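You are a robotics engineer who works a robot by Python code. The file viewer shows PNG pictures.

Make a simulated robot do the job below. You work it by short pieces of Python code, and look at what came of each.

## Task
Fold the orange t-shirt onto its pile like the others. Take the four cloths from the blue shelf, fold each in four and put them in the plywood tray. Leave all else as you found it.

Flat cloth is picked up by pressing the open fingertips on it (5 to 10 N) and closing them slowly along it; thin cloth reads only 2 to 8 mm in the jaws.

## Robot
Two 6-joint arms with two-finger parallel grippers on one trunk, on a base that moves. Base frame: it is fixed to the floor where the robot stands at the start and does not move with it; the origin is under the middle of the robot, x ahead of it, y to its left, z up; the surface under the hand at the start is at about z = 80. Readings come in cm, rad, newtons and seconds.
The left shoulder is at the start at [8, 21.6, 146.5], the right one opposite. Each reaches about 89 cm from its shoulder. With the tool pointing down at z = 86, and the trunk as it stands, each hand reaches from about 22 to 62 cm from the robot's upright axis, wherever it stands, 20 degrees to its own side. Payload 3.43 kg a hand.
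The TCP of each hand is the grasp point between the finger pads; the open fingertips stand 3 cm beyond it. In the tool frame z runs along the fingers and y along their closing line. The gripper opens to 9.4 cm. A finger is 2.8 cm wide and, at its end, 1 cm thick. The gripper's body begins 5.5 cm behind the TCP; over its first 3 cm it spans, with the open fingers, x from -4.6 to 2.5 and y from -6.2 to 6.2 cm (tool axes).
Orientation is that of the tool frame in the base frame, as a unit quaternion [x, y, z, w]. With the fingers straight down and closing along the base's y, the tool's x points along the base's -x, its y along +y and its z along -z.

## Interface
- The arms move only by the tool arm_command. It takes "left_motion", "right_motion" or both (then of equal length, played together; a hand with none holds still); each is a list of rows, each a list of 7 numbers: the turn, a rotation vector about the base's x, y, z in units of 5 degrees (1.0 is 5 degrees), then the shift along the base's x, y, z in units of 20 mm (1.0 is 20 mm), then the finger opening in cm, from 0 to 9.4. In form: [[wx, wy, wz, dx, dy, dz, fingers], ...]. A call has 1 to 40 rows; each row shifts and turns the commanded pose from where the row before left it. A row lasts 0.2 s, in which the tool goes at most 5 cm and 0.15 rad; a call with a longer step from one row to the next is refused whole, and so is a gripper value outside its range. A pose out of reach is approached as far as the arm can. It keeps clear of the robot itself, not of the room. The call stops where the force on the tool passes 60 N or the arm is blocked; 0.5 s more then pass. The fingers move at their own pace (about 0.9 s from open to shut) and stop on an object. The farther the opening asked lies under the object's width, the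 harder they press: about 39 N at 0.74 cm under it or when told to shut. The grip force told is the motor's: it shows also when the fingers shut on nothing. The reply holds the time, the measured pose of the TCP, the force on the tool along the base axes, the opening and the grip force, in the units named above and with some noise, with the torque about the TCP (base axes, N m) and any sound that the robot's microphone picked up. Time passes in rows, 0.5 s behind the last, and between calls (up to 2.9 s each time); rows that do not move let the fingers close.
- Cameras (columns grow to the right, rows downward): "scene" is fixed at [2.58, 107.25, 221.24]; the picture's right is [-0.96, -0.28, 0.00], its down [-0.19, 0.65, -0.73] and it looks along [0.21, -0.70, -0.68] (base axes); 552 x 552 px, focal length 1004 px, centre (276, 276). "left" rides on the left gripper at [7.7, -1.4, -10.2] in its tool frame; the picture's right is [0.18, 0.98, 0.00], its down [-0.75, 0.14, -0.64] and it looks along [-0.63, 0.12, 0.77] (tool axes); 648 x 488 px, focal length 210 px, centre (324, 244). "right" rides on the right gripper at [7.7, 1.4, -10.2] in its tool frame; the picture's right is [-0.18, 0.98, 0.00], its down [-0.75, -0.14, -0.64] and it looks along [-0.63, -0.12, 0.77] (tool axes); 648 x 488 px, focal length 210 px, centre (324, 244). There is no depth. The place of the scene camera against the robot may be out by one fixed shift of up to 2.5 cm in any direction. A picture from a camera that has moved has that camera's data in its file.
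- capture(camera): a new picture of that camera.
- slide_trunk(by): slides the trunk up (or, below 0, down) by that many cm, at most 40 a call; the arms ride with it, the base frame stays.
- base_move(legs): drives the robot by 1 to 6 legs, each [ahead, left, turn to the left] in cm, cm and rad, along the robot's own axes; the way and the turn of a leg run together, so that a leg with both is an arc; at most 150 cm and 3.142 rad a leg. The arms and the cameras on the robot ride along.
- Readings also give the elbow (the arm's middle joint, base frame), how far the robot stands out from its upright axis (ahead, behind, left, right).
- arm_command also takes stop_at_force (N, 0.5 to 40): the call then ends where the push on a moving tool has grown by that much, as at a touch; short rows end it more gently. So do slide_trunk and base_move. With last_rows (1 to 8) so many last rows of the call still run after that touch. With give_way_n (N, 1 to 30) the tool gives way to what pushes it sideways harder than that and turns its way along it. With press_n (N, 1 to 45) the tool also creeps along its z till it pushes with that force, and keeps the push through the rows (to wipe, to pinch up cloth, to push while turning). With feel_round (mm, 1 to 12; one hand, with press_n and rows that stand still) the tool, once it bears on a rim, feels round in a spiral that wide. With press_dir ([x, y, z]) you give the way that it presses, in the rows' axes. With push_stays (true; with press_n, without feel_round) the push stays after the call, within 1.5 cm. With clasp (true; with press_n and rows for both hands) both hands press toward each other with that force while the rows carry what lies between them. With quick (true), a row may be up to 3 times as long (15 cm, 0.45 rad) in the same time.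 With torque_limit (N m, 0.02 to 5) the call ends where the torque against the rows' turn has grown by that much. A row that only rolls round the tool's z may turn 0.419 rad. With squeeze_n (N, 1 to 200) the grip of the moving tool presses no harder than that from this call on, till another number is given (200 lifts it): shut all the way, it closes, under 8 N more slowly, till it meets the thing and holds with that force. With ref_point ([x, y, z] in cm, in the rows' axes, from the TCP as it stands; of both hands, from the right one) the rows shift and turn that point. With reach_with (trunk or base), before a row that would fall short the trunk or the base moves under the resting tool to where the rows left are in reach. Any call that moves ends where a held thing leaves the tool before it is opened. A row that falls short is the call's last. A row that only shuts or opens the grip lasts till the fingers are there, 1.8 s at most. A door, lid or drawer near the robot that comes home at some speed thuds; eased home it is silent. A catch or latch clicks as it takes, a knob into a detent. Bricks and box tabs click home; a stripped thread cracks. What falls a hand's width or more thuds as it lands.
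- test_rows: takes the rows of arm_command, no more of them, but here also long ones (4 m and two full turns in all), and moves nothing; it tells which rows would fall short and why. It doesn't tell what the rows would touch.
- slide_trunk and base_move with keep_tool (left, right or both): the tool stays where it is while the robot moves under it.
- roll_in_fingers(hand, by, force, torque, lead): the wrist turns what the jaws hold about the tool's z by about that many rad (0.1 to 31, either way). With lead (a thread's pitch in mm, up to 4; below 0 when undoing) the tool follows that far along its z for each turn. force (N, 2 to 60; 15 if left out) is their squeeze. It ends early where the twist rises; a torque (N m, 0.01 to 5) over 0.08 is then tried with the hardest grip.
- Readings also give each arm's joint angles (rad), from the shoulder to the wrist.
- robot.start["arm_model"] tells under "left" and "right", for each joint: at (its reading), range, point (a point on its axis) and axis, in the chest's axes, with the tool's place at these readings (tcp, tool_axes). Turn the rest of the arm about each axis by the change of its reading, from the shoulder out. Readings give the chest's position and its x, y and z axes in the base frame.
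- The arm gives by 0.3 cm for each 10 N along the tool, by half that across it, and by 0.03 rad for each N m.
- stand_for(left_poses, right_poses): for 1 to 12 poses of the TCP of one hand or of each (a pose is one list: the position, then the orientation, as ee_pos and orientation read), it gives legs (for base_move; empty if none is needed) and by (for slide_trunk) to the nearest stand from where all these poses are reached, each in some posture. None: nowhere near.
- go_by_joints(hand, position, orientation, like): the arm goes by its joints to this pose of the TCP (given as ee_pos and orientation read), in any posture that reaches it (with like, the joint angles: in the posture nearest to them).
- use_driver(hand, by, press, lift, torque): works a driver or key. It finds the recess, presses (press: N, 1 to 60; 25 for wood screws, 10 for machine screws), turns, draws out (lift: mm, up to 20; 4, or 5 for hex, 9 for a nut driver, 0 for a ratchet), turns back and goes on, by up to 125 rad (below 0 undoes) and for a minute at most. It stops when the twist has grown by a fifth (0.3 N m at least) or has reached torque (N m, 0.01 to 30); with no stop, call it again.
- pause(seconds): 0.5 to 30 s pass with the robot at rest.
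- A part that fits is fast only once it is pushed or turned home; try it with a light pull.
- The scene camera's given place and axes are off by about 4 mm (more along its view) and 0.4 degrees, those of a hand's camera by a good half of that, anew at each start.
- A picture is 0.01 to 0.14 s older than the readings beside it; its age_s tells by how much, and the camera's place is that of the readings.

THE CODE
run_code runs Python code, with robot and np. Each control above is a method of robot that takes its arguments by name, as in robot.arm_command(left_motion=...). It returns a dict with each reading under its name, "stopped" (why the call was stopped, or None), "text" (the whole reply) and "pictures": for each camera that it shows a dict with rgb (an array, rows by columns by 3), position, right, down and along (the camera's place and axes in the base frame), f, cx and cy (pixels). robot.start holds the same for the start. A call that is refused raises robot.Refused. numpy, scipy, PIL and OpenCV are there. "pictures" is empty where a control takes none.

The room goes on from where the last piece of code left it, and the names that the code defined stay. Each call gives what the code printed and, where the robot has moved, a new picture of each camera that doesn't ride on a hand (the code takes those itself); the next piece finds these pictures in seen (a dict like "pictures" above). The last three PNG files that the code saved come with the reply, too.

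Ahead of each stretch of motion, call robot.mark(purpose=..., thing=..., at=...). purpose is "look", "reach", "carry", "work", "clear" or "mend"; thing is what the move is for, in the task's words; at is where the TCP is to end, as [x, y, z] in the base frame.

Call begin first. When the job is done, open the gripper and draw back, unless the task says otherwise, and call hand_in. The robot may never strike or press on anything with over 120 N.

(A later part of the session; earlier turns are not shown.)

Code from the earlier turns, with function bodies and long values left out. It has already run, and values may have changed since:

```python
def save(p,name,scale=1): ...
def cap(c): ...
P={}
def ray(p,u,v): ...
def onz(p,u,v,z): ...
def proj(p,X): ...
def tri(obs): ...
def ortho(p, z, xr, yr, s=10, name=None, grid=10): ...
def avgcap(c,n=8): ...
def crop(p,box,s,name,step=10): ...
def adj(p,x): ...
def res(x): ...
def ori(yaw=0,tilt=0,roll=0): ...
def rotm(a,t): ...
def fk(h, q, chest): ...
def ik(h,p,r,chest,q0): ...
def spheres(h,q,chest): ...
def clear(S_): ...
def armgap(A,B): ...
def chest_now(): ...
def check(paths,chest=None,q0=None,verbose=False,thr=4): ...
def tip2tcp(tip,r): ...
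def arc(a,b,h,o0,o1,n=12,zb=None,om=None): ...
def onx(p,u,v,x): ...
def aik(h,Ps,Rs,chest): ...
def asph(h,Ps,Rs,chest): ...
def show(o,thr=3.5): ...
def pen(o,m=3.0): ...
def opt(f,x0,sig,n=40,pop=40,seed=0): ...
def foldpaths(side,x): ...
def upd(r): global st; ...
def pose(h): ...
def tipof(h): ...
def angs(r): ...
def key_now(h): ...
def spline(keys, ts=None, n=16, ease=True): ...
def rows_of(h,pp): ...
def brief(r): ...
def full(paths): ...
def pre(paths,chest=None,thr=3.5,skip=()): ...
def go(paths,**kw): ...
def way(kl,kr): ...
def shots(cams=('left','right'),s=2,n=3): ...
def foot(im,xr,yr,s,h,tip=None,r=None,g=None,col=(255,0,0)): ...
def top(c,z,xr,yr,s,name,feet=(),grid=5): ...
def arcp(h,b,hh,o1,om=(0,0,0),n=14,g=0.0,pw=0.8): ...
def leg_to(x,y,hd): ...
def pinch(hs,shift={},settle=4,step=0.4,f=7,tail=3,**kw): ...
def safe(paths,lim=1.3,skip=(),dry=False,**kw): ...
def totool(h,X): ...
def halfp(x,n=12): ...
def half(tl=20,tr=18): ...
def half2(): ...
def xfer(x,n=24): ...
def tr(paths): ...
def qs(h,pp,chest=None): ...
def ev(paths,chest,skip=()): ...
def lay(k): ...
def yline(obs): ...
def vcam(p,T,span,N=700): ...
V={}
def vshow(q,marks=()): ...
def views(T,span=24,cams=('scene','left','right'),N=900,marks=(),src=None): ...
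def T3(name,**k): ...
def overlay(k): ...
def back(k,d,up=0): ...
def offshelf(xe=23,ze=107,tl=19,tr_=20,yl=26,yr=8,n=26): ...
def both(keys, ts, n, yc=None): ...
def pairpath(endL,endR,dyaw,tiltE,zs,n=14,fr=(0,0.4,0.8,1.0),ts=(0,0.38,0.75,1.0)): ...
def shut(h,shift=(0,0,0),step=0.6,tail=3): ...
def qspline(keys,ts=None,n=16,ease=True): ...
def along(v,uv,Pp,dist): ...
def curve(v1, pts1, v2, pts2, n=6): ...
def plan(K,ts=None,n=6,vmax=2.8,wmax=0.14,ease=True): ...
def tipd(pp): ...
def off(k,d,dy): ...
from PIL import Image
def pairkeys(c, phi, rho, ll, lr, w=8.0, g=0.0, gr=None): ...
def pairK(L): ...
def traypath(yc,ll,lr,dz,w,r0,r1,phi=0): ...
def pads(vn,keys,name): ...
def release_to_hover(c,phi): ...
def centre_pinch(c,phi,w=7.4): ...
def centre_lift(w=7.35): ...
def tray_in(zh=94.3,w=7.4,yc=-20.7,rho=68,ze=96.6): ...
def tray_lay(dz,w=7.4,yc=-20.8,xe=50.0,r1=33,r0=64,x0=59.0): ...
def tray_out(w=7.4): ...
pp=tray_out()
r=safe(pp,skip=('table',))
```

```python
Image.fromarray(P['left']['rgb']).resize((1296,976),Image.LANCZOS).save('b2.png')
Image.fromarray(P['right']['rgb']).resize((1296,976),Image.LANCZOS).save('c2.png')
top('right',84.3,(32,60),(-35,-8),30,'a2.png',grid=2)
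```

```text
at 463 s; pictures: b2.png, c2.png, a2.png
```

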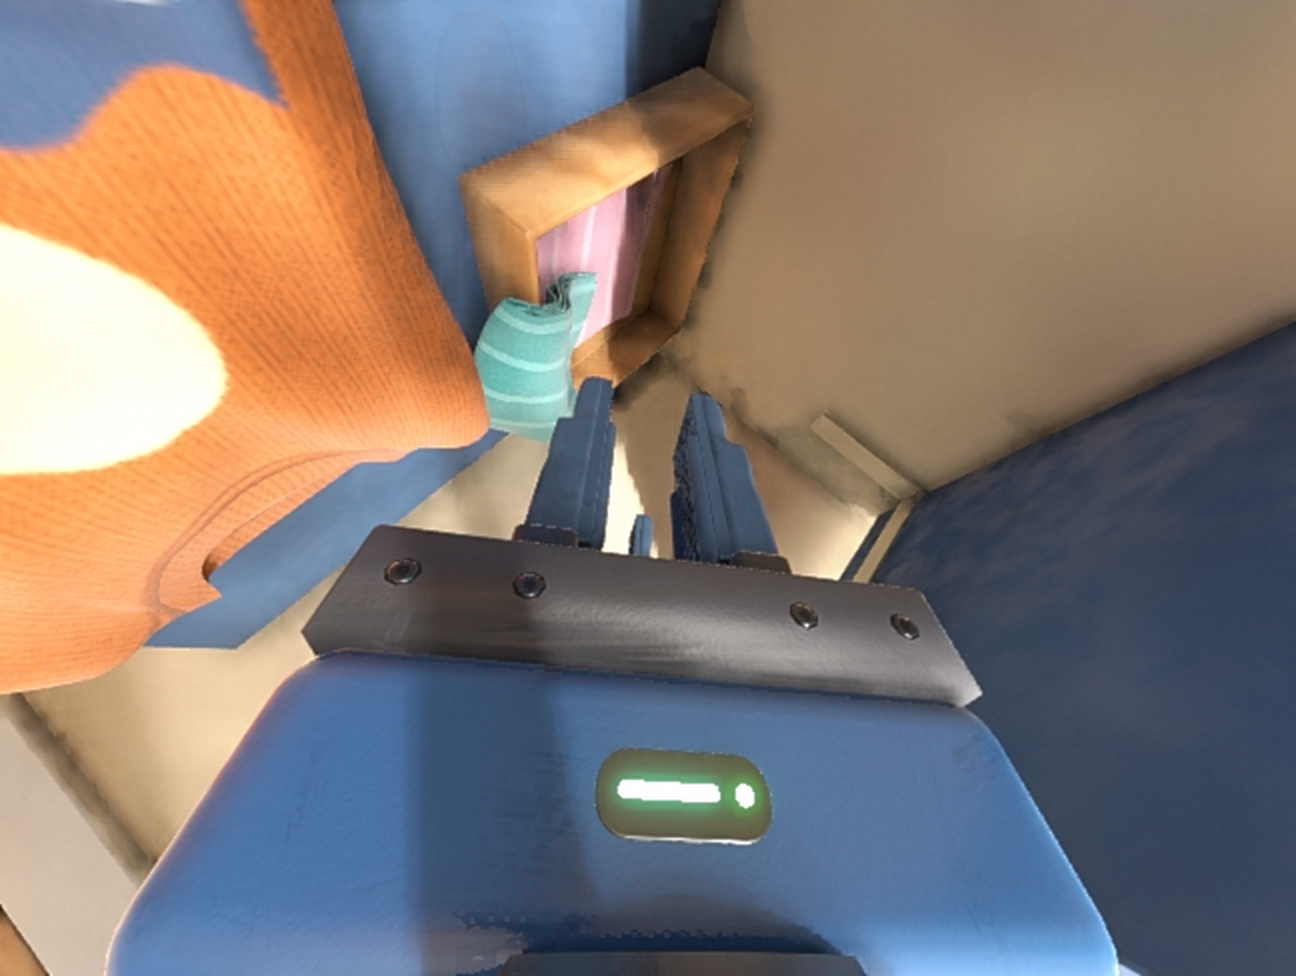

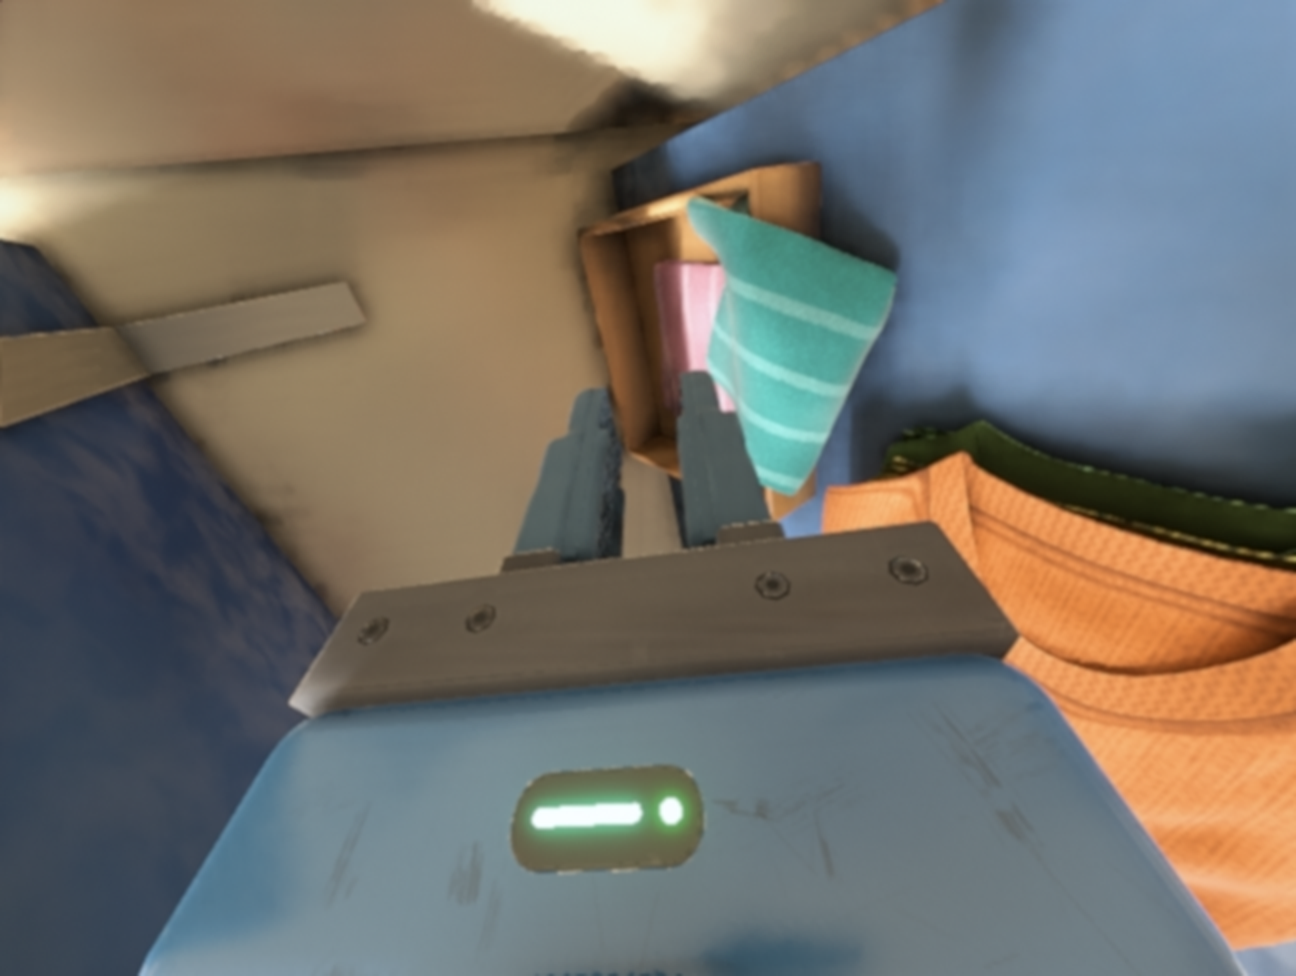

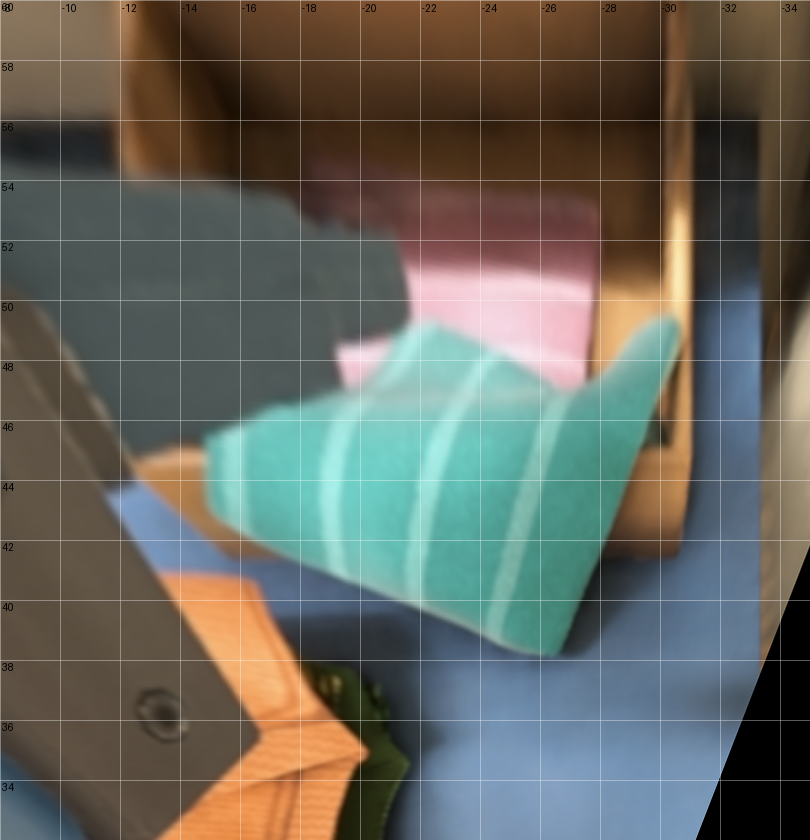

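```python
T3('fold edge left',s=(400,628),l=(362,596),r=(232,395))
T3('far left corner',l=(184,497),r=(520,342))
T3('far right corner',l=(450,334),r=(790,420))
print('stripe ends')
T3('s2',l=(462,582),r=(313,490))
T3('s1 crest',l=(300,478),r=(295,350)); T3('s2 crest',l=(378,428),r=(410,370)); T3('s3 crest',l=(428,385),r=(500,408)); T3('s4 crest',l=(490,356),r=(630,437))
print('fold edge'); curve(V['l'],[(362,596),(410,595),(460,582),(495,568)],V['r'],[(232,395),(270,445),(313,490),(378,550),(445,620),(515,670)],n=4)
print('right side'); curve(V['l'],[(530,340),(555,385),(575,425),(588,450)],V['r'],[(790,425),(720,490),(620,580),(520,668)],n=4)
for z in (80.5,81,81.5,82,82.5): print(z,onz(V['r'],515,670,z).round(1))
```

```text
fold edge left [ 43.2  -14.87  83.92] [[1.4, 0.4], [-2.4, -1.2], [-0.0, 0.7]]
far left corner [ 52.8  -20.68  81.13] [[-0.9, -1.2], [-0.4, 1.2]]
far right corner [ 48.02 -30.49  84.46] [[-10.0, -14.6], [-9.2, 21.5]]
stripe ends
s2 [ 42.1  -18.31  82.33] [[-0.4, -0.4], [-0.2, 0.4]]
s1 crest [ 45.15 -16.32  85.4 ] [[13.0, 14.5], [4.7, -14.5]]
s2 crest [ 45.29 -20.07  85.34] [[0.5, 0.6], [0.2, -0.6]]
s3 crest [ 45.09 -23.08  85.32] [[2.4, 2.8], [1.3, -3.6]]
s4 crest [ 44.88 -26.75  85.3 ] [[-7.7, -9.7], [-5.7, 14.0]]
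fold edge
   [362. 596.] [235. 399.] [ 43.2  -14.97  83.83] 0.0
   [408. 595.] [265. 439.] [ 42.69 -16.31  83.1 ] 1.0
   [452. 584.] [306. 483.] [ 42.23 -18.01  82.41] 0.9
   [495. 568.] [350. 524.] [ 41.73 -19.8   81.91] 0.4
right side
   [530. 340.] [695. 512.] [ 44.01 -28.98  84.85] 1.1
   [550. 376.] [651. 552.] [ 43.01 -28.27  83.95] 0.6
   [569. 413.] [610. 589.] [ 42.09 -27.59  83.05] 0.9
   [588. 450.] [568. 625.] [ 41.16 -26.89  82.18] 1.0
80.5 [ 40.2 -25.8  80.5]
81 [ 40.  -25.9  81. ]
81.5 [ 39.7 -26.   81.5]
82 [ 39.4 -26.1  82. ]
82.5 [ 39.1 -26.2  82.5]
at 463 s; pictures: none, as the robot has not moved
```

```python
def onekey(h,p,phi,rho,lean,g):
    k=pairkeys(p,phi,rho,lean,lean,0.0,g)[h]; return k
kl,kr=key_now('left'),key_now('right')
hov=onekey('right',(40.0,-25.2,86.5),25,14,11,3.2)
grb=onekey('right',(40.8,-25.5,80.6),25,3,11,3.2)
print(np.round(hov,1),np.round(grb,1))
obs=[40.0,-3.5,93.5,-113,20,52,2.5]
pp=plan({'left':[kl,obs],'right':[kr,onekey('right',(39.8,-24.5,90),12,33,10,3),hov]},None,n=10)
safe(pp,dry=True,skip=('table',))
show(ev({'right':qspline([hov,grb],None,4),'left':qspline([obs,obs],None,4)},chest_now(),('table',)))
L=[grb,onekey('right',(40.5,-25,85),22,18,11,0),onekey('right',(42,-24,91),10,42,11,0),onekey('right',(45,-23,96.5),-15,66,11,0),onekey('right',(52,-22.5,97),-45,70,11,0),onekey('right',(56,-23.5,94),-45,66,11,0),onekey('right',(51,-19,89),-45,50,11,0),onekey('right',(48.3,-16.5,84.5),-45,35,11,0)]
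o2=[38,10,93.5,-113,20,52,2.5]
show(ev({'right':qspline(L,None,35,False),'left':qspline([obs,obs,o2,o2],None,35,False)},chest_now(),('table',)))
```

```text
[ 40.  -25.2  86.5 112.3 -10.7 -14.3   3.2] [ 40.8 -25.5  80.6 114.4 -11.   -3.1   3.2]
{'r:shelf': (1.1, 10, 'ball'), 'r:side': (0.1, 8, 'cam')}
   left rows 10 max step 1.09 0.015
   right rows 10 max step 0.87 0.103
NOT RUN {'r:shelf': (np.float64(1.0639544924961326), np.int64(10), 'ball'), 'r:side': (np.float64(0.10396534429384996), np.int64(8), 'cam')}
{'r:shelf': (0.8, 1, 'ball'), 'r:side': (0.3, 0, 'cam'), 'r:pile': (1.7, 4, 'body')}
{'r:shelf': (2.1, 3, 'ball'), 'r:side': (0.1, 7, 'cam'), 'r:pile': (1.7, 0, 'body')}
at 463 s; pictures: scene
```

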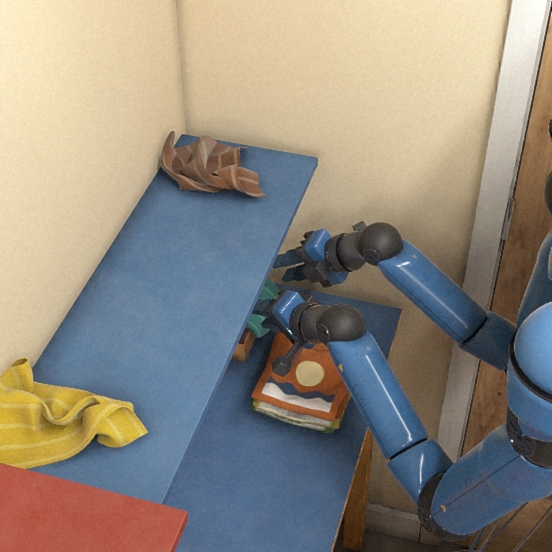

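```python
for phi in (15,25):
  for lean in (12,16,20):
    hov=onekey('right',(39.3,-24.6,86.0),phi,18,lean+3,3.2); grb=onekey('right',(40.8,-25.5,80.8),phi,3,lean,3.2)
    print(phi,lean,end=' '); show(ev({'right':qspline([hov,grb],None,6),'left':qspline([obs,obs],None,6)},chest_now(),('table',)),4)
views((38,-21,83),span=14,cams=('right','left'))
```

```text
15 12 {'r:shelf': (2.0, 3, 'ball'), 'r:side': (1.5, 6, 'cam'), 'r:pile': (1.7, 6, 'body')}
15 16 {'r:shelf': (2.6, 3, 'ball'), 'r:side': (2.5, 6, 'cam'), 'r:pile': (1.2, 6, 'body')}
15 20 {'r:shelf': (3.2, 3, 'ball'), 'r:side': (3.5, 6, 'cam'), 'r:pile': (0.7, 6, 'body')}
25 12 {'r:shelf': (2.4, 3, 'ball'), 'r:side': (1.4, 2, 'cam'), 'r:pile': (1.7, 6, 'body')}
25 16 {'r:shelf': (3.0, 4, 'ball'), 'r:side': (2.3, 1, 'cam'), 'r:pile': (1.2, 6, 'body')}
25 20 {'r:shelf': (3.8, 4, 'ball'), 'r:side': (3.3, 1, 'cam'), 'r:pile': (0.8, 6, 'body')}
at 463 s; pictures: a.png, b.png
```

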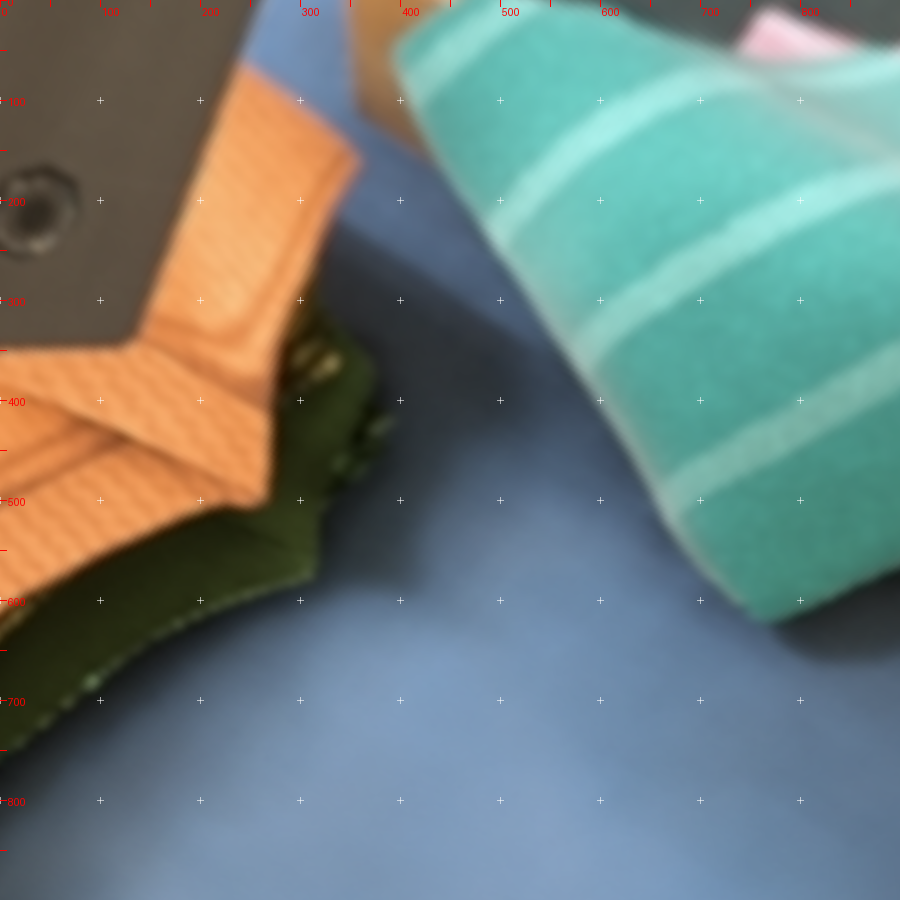

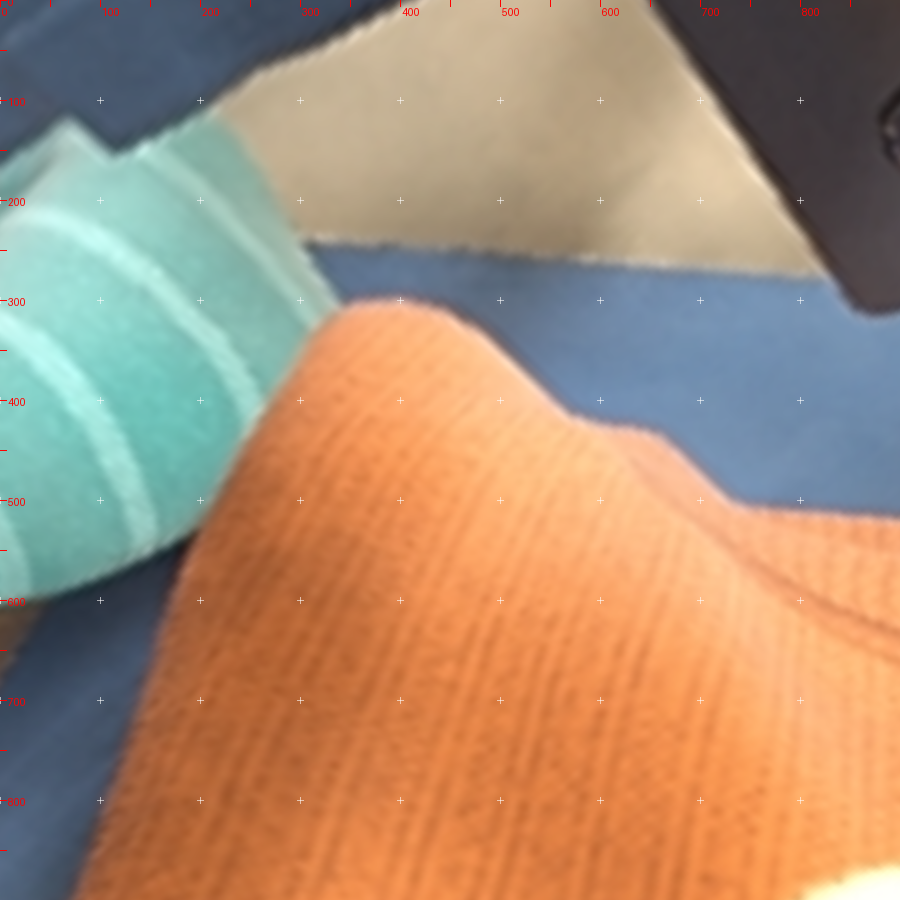

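```python
kl,kr=key_now('left'),key_now('right')
hov=onekey('right',(39.4,-24.9,85.3),22,15,17,3.2)
pp=plan({'left':[kl,obs],'right':[kr,onekey('right',(39.3,-24.0,89.5),10,36,15,3),hov]},None,n=10)
robot.mark(purpose='mend',thing='green cloth',at=[float(v) for v in pp['right'][-1][0]])
r=safe(pp,skip=('table',))
if r:
    PO={k:v for k,v in P.items()}
    shots(['scene','left','right'],n=5)
    views((42,-25,82.5),span=14)
```

```text
{'r:shelf': (3.4, 10, 'ball'), 'r:side': (2.1, 10, 'cam')}
   left rows 10 max step 1.09 0.015
   right rows 10 max step 1.01 0.098
t 465.5 stopped: None chest [-14.96   7.56 130.22  -0.  ]
  left tip [40.06 -3.51 93.53] ang [-113.5   19.9   52. ] F [-0.5, -1.8, 1.5] gap 2.52 grip 0.0
  right tip [ 39.45 -24.84  85.37] ang [107.4 -16.4 -15.8] F [1.2, -1.0, -0.3] gap 3.21 grip 0.1
  >> left joints allow a turn about the tool's z of: [1.745, -4.189]
  >> right joints allow a turn about the tool's z of: [5.061, -0.873]
at 466 s; pictures: scene, a.png, b.png, c.png
```

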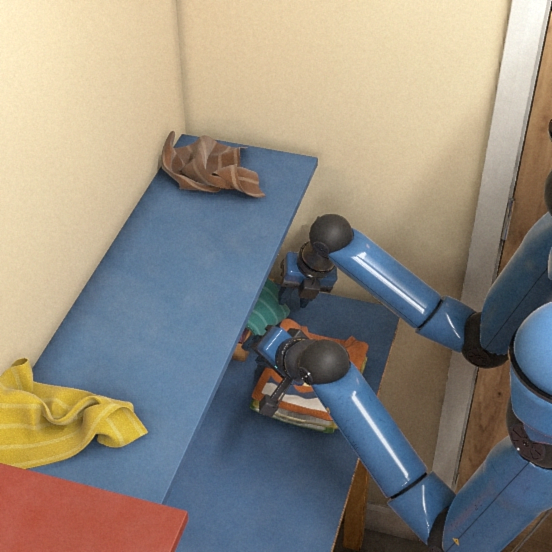

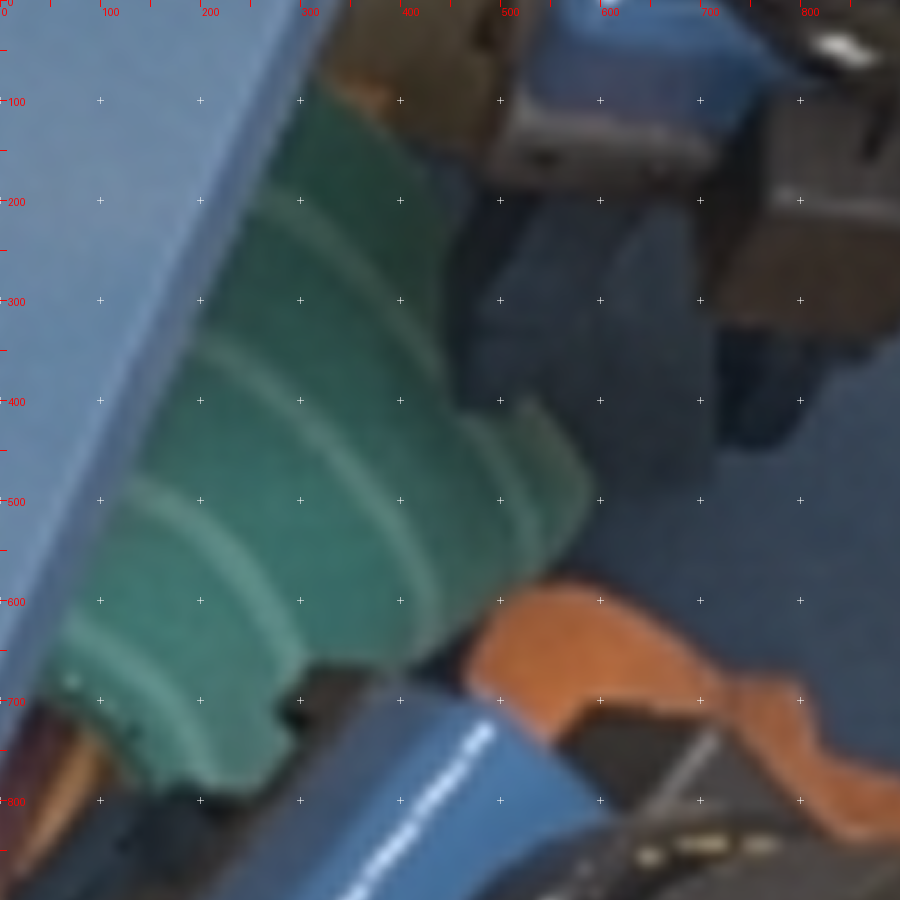

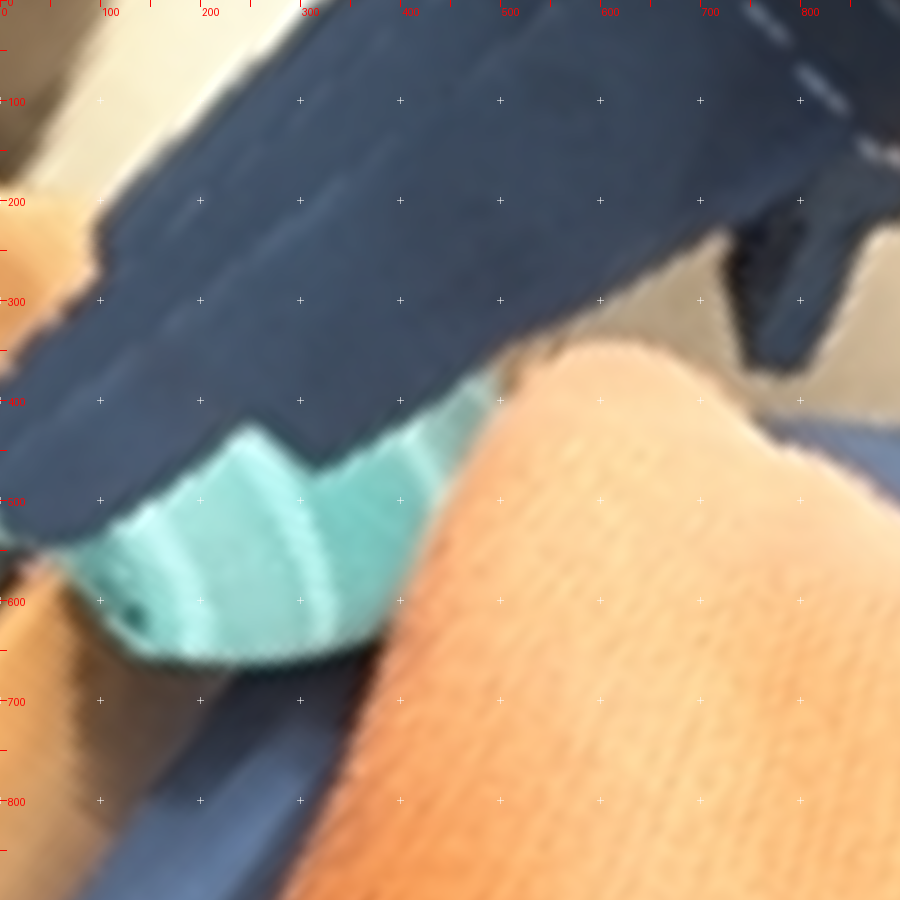

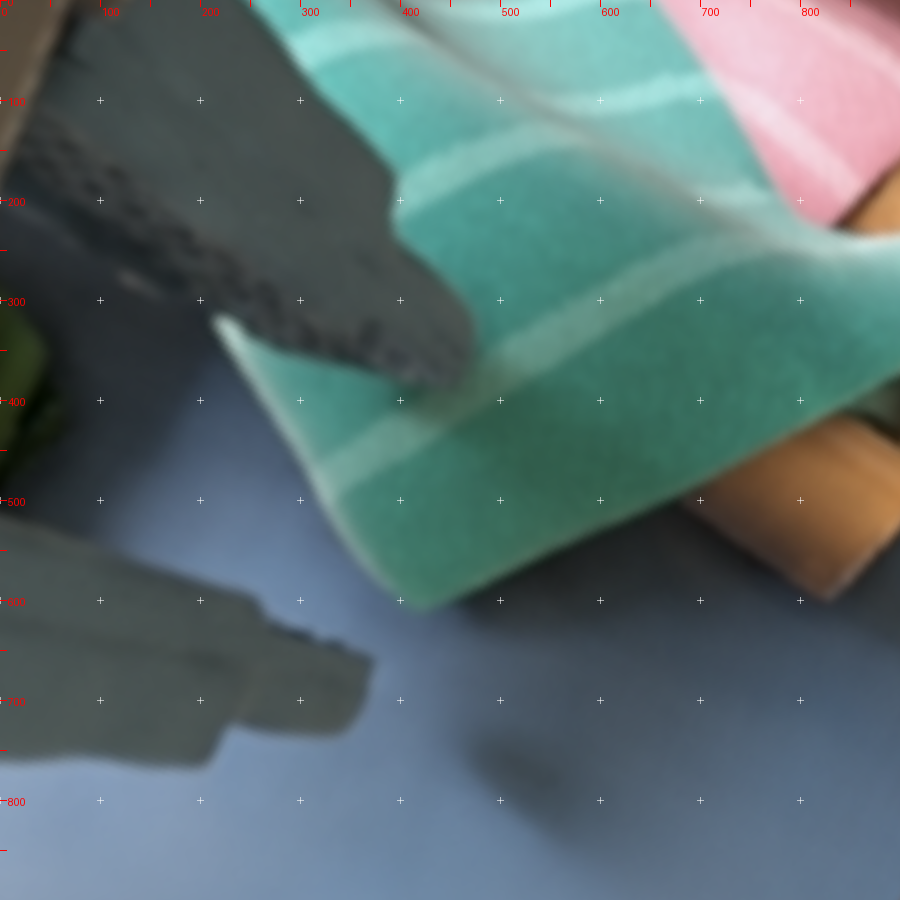

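```python
T3('corner',s=(592,480),r=(420,610))
T3('stripe4 end',s=(530,560),r=(322,490))
V['o']=vcam(PO['right'],(44,-22,84),26,900)
T3('corner o',o=(515,670),r=(420,610)); T3('corner os',o=(515,670),s=(592,480)); T3('stripe4 end o',o=(445,615),r=(322,490),s=(530,560))
print('stripe 4'); curve(V['s'],[(530,560),(522,500),(490,440),(420,335),(340,240),(260,195)],V['r'],[(322,490),(420,425),(520,360),(620,290),(720,245)],n=6)
print('right rib'); curve(V['s'],[(592,480),(530,400),(450,230),(400,140),(320,80)],V['r'],[(420,610),(550,550),(680,495),(850,410)],n=5)
```

```text
corner [ 39.99 -26.06  81.39] [[0.5, 0.2], [0.3, -0.4]]
stripe4 end [ 40.36 -23.68  81.83] [[-2.4, -0.9], [-1.6, 2.0]]
corner o [ 40.16 -25.88  80.62] [[0.3, 0.2], [-0.4, -0.5]]
corner os [ 39.89 -26.01  81.37] [[2.4, -3.7], [5.8, 4.6]]
stripe4 end o [ 40.33 -23.68  81.78] [[1.3, -3.0], [-2.4, 4.7], [-0.4, 1.6]]
stripe 4
   [530. 560.] [322. 490.] [ 40.36 -23.68  81.83] 5.1
   [506. 470.] [366. 460.] [ 40.88 -24.3   83.03] 0.9
   [457. 390.] [441. 412.] [ 41.87 -24.93  83.91] 0.5
   [402. 314.] [520. 360.] [ 42.92 -25.53  84.7 ] 1.5
   [342. 242.] [608. 299.] [ 44.07 -26.09  85.43] 0.0
   [260. 195.] [709. 250.] [ 45.58 -26.71  85.46] 1.1
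right rib
   [592. 480.] [420. 610.] [ 39.99 -26.06  81.39] 1.0
   [521. 380.] [529. 560.] [ 41.43 -27.02  82.27] 0.4
   [468. 269.] [639. 512.] [ 42.59 -28.01  83.48] 1.9
   [411. 160.] [759. 456.] [ 43.78 -28.93  84.68] 1.1
   [320.  80.] [850. 410.] [ 45.24 -29.6   85.11] 42.5
at 466 s; pictures: none, as the robot has not moved
```

```python
kr=key_now('right')
K={'right':[kr,onekey('right',(40.8,-25.4,83.9),22,9,18,3.6),onekey('right',(39.9,-25.7,82.2),22,5,18,3.6),onekey('right',(39.1,-26.0,81.15),22,1,18,3.6)]}
pp=plan(K,[0,1,2,2.8],n=9)
robot.mark(purpose='mend',thing='green cloth',at=[float(v) for v in pp['right'][-1][0]])
r=safe(pp,skip=('table',),lim=0.9)
if r:
    shots(['scene','left','right'],n=3)
    views((40,-25.5,82),span=14)
```

```text
{'r:shelf': (1.8, 3, 'ball'), 'r:side': (2.1, 0, 'cam'), 'r:pile': (1.4, 9, 'body')}
   right rows 9 max step 0.79 0.036
t 467.6 stopped: None chest [-14.98   7.55 130.22  -0.  ]
  left tip [40.06 -3.53 93.54] ang [-113.4   19.9   52. ] F [-0.6, -1.8, 1.5] gap 2.52 grip 0.0
  right tip [ 39.07 -26.04  81.14] ang [111.8 -18.   -1.6] F [2.0, -0.4, -0.1] gap 3.6 grip 0.1
  >> right joints allow a turn about the tool's z of: [5.061, -0.698]
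at 468 s; pictures: scene, a.png, b.png, c.png
```

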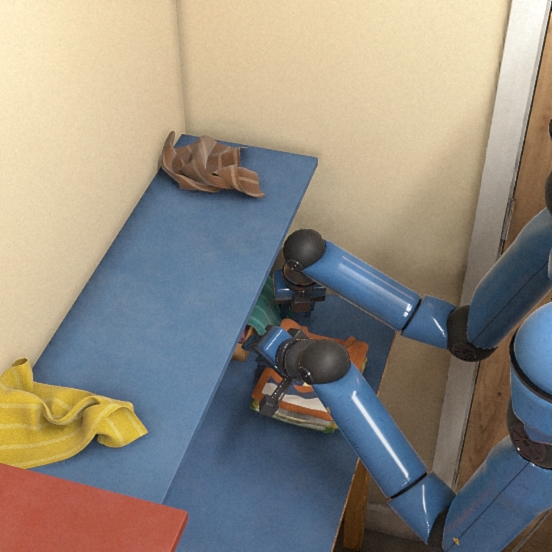

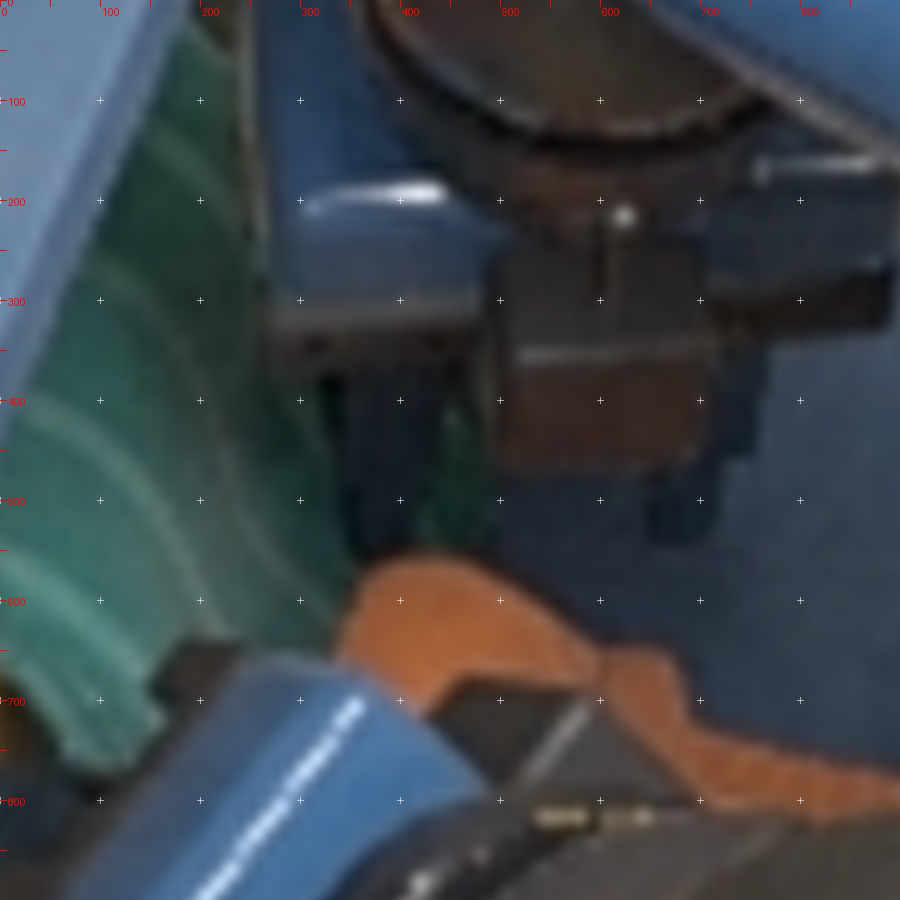

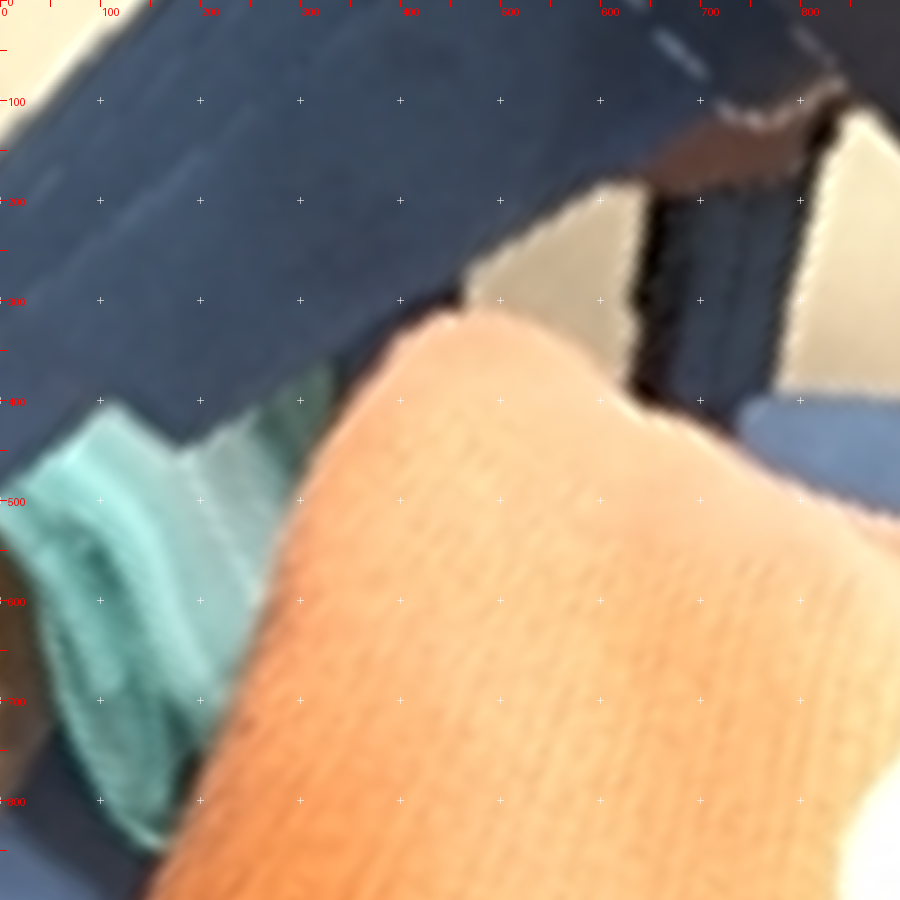

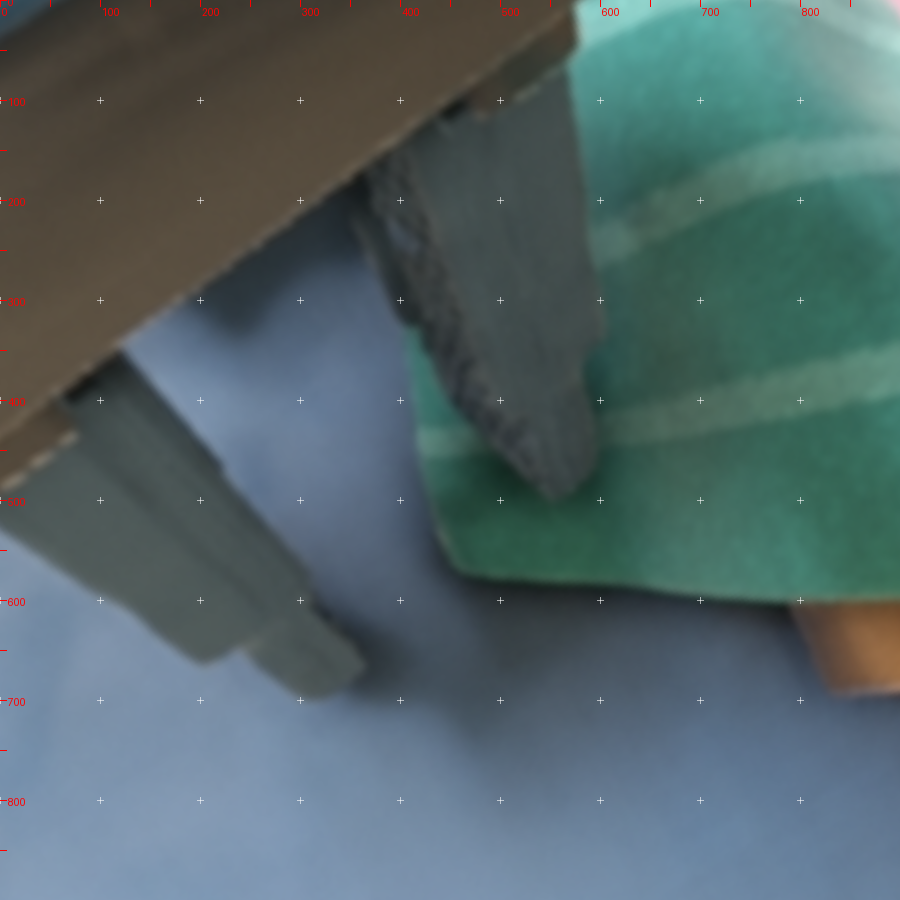

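```python
top('right',80.8,(34,48),(-32,-18),60,'a.png',feet=('right',),grid=1)
```

```text
at 468 s; pictures: a.png
```

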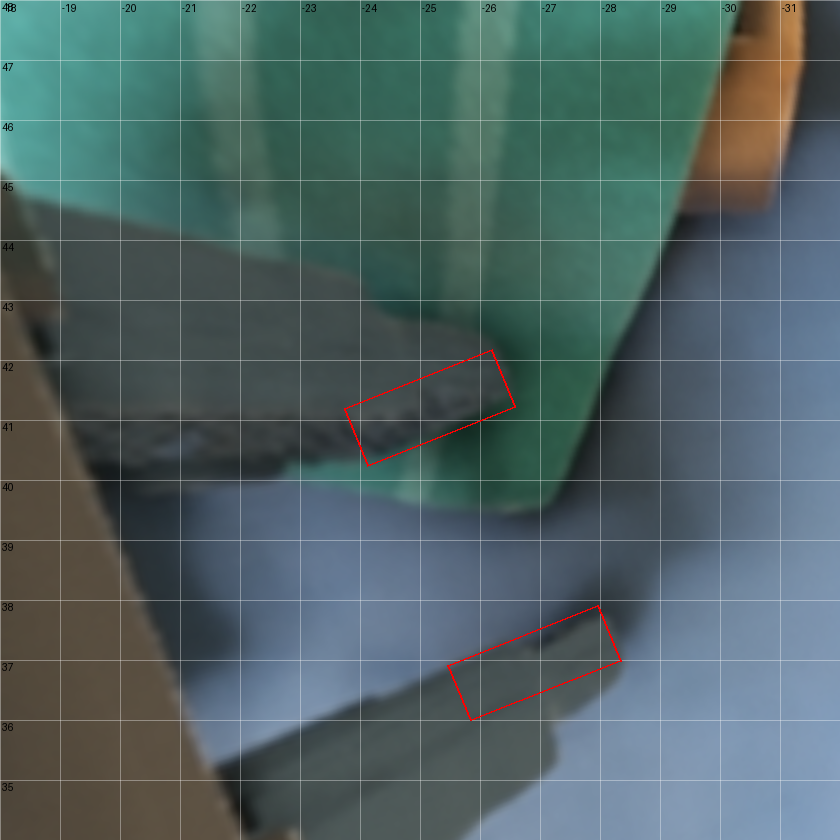

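```python
g=3.6
rows=[[0,0,0,0,0,0,g]]*4+[[0,0,0,-2.3/2/5,0.3/2/5,0,g]]*5
r=upd(robot.arm_command(right_motion=rows,press_n=5,press_dir=[0,0,-1])); brief(r)
shots(['right'],n=3)
top('right',80.6,(32,46),(-32,-18),60,'a.png',feet=('right',),grid=1)
```

```text
t 469.9 stopped: None chest [-15.03   7.58 130.22  -0.  ]
  left tip [40.02 -3.51 93.57] ang [-113.4   19.9   52.1] F [-0.6, -1.7, 1.5] gap 2.52 grip 0.1
  right tip [ 36.88 -25.72  80.62] ang [111.6 -18.1  -1.9] F [1.6, -1.3, 3.9] gap 3.6 grip 0.8
  >> right joints allow a turn about the tool's z of: [5.061, -0.698]
at 470 s; pictures: scene, right.png, a.png
```

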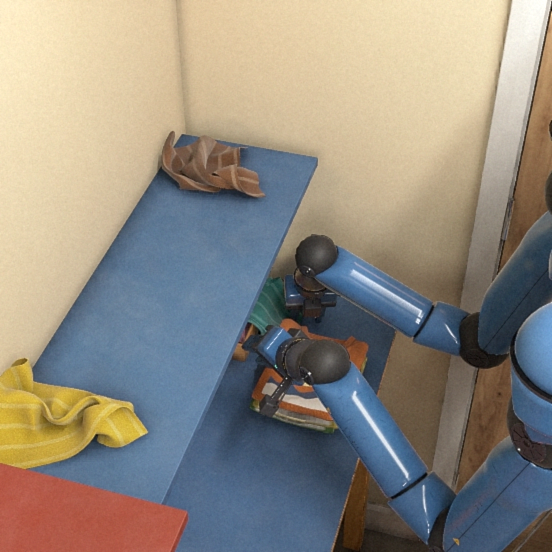

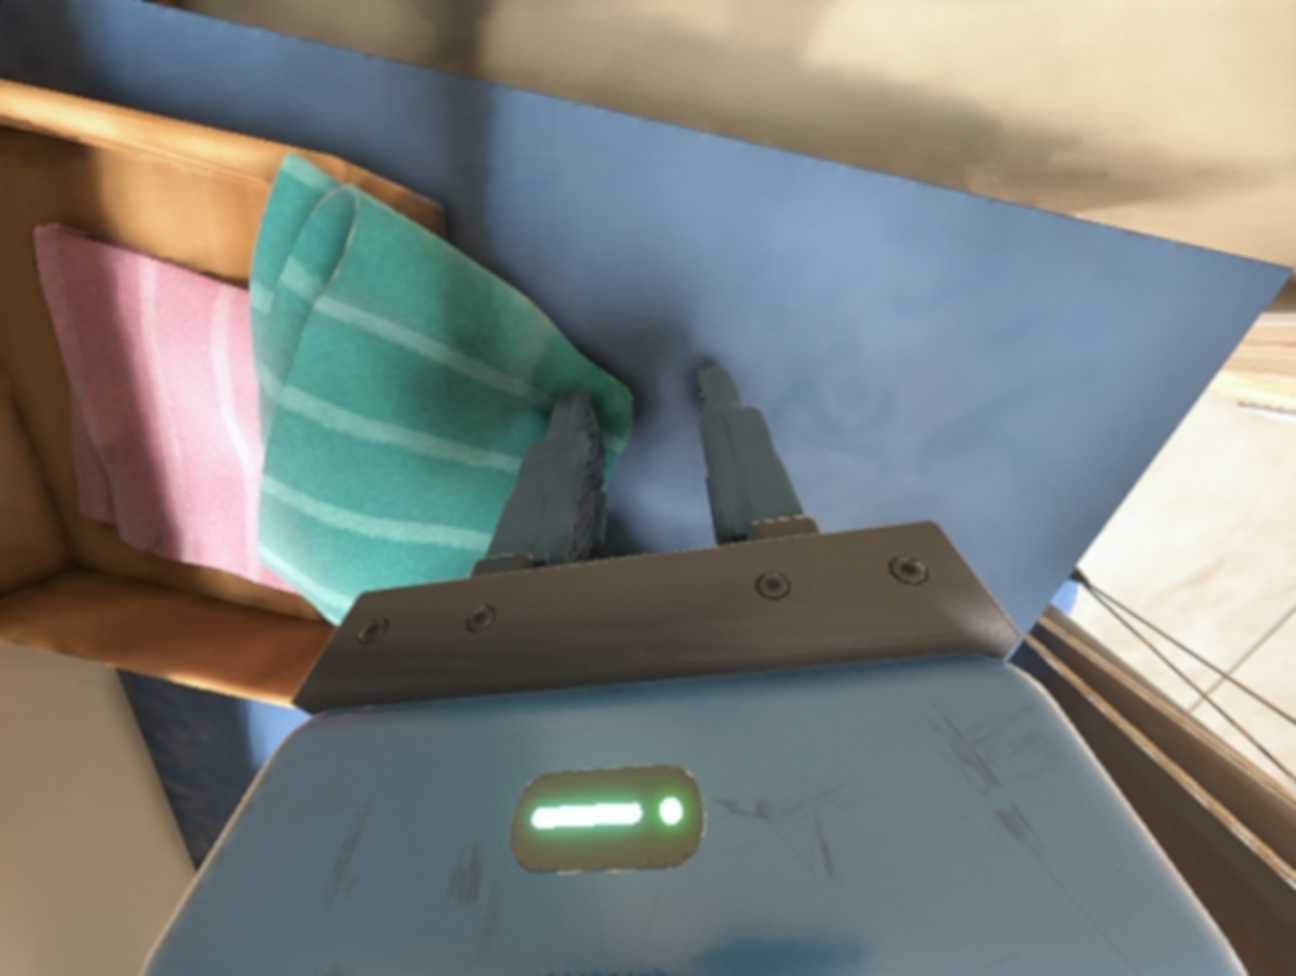

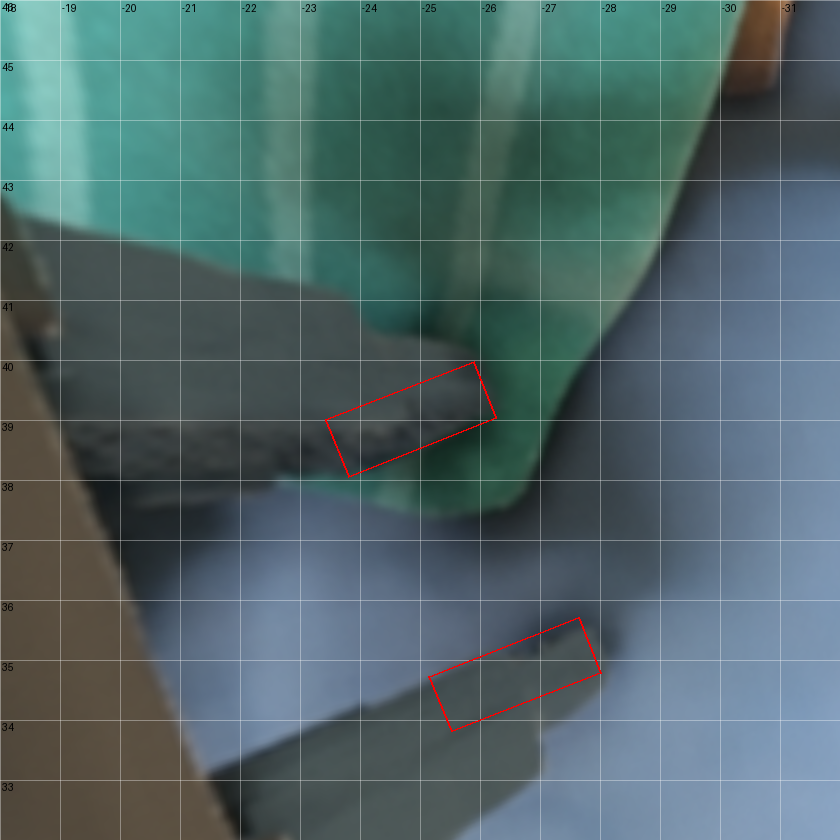

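```python
kr=key_now('right')
K={'right':[kr,onekey('right',(37.2,-25.7,82.4),23,2,18,3.9),onekey('right',(38.7,-25.45,82.6),24,1,17,3.9),onekey('right',(38.65,-25.5,81.0),24,0,17,3.9)]}
pp=plan(K,[0,1,2,3],n=7)
r=safe(pp,skip=('table',),lim=0.8)
if r:
    shots(['right'],n=3)
    top('right',80.6,(32,46),(-32,-18),60,'a.png',feet=('right',),grid=1)
```

```text
{'r:shelf': (2.5, 4, 'ball'), 'r:side': (2.8, 2, 'cam'), 'r:pile': (0.8, 0, 'body')}
   right rows 7 max step 1.13 0.021
t 471.7 stopped: None chest [-15.     7.58 130.23  -0.  ]
  left tip [40.05 -3.51 93.56] ang [-113.4   19.9   52. ] F [-0.2, -1.6, 1.5] gap 2.52 grip 0.0
  right tip [ 38.48 -25.47  80.84] ang [114.  -16.9   0.3] F [0.5, -1.0, 3.3] gap 3.93 grip 0.4
  >> right joints allow a turn about the tool's z of: [5.061, -0.698]
at 472 s; pictures: scene, right.png, a.png
```

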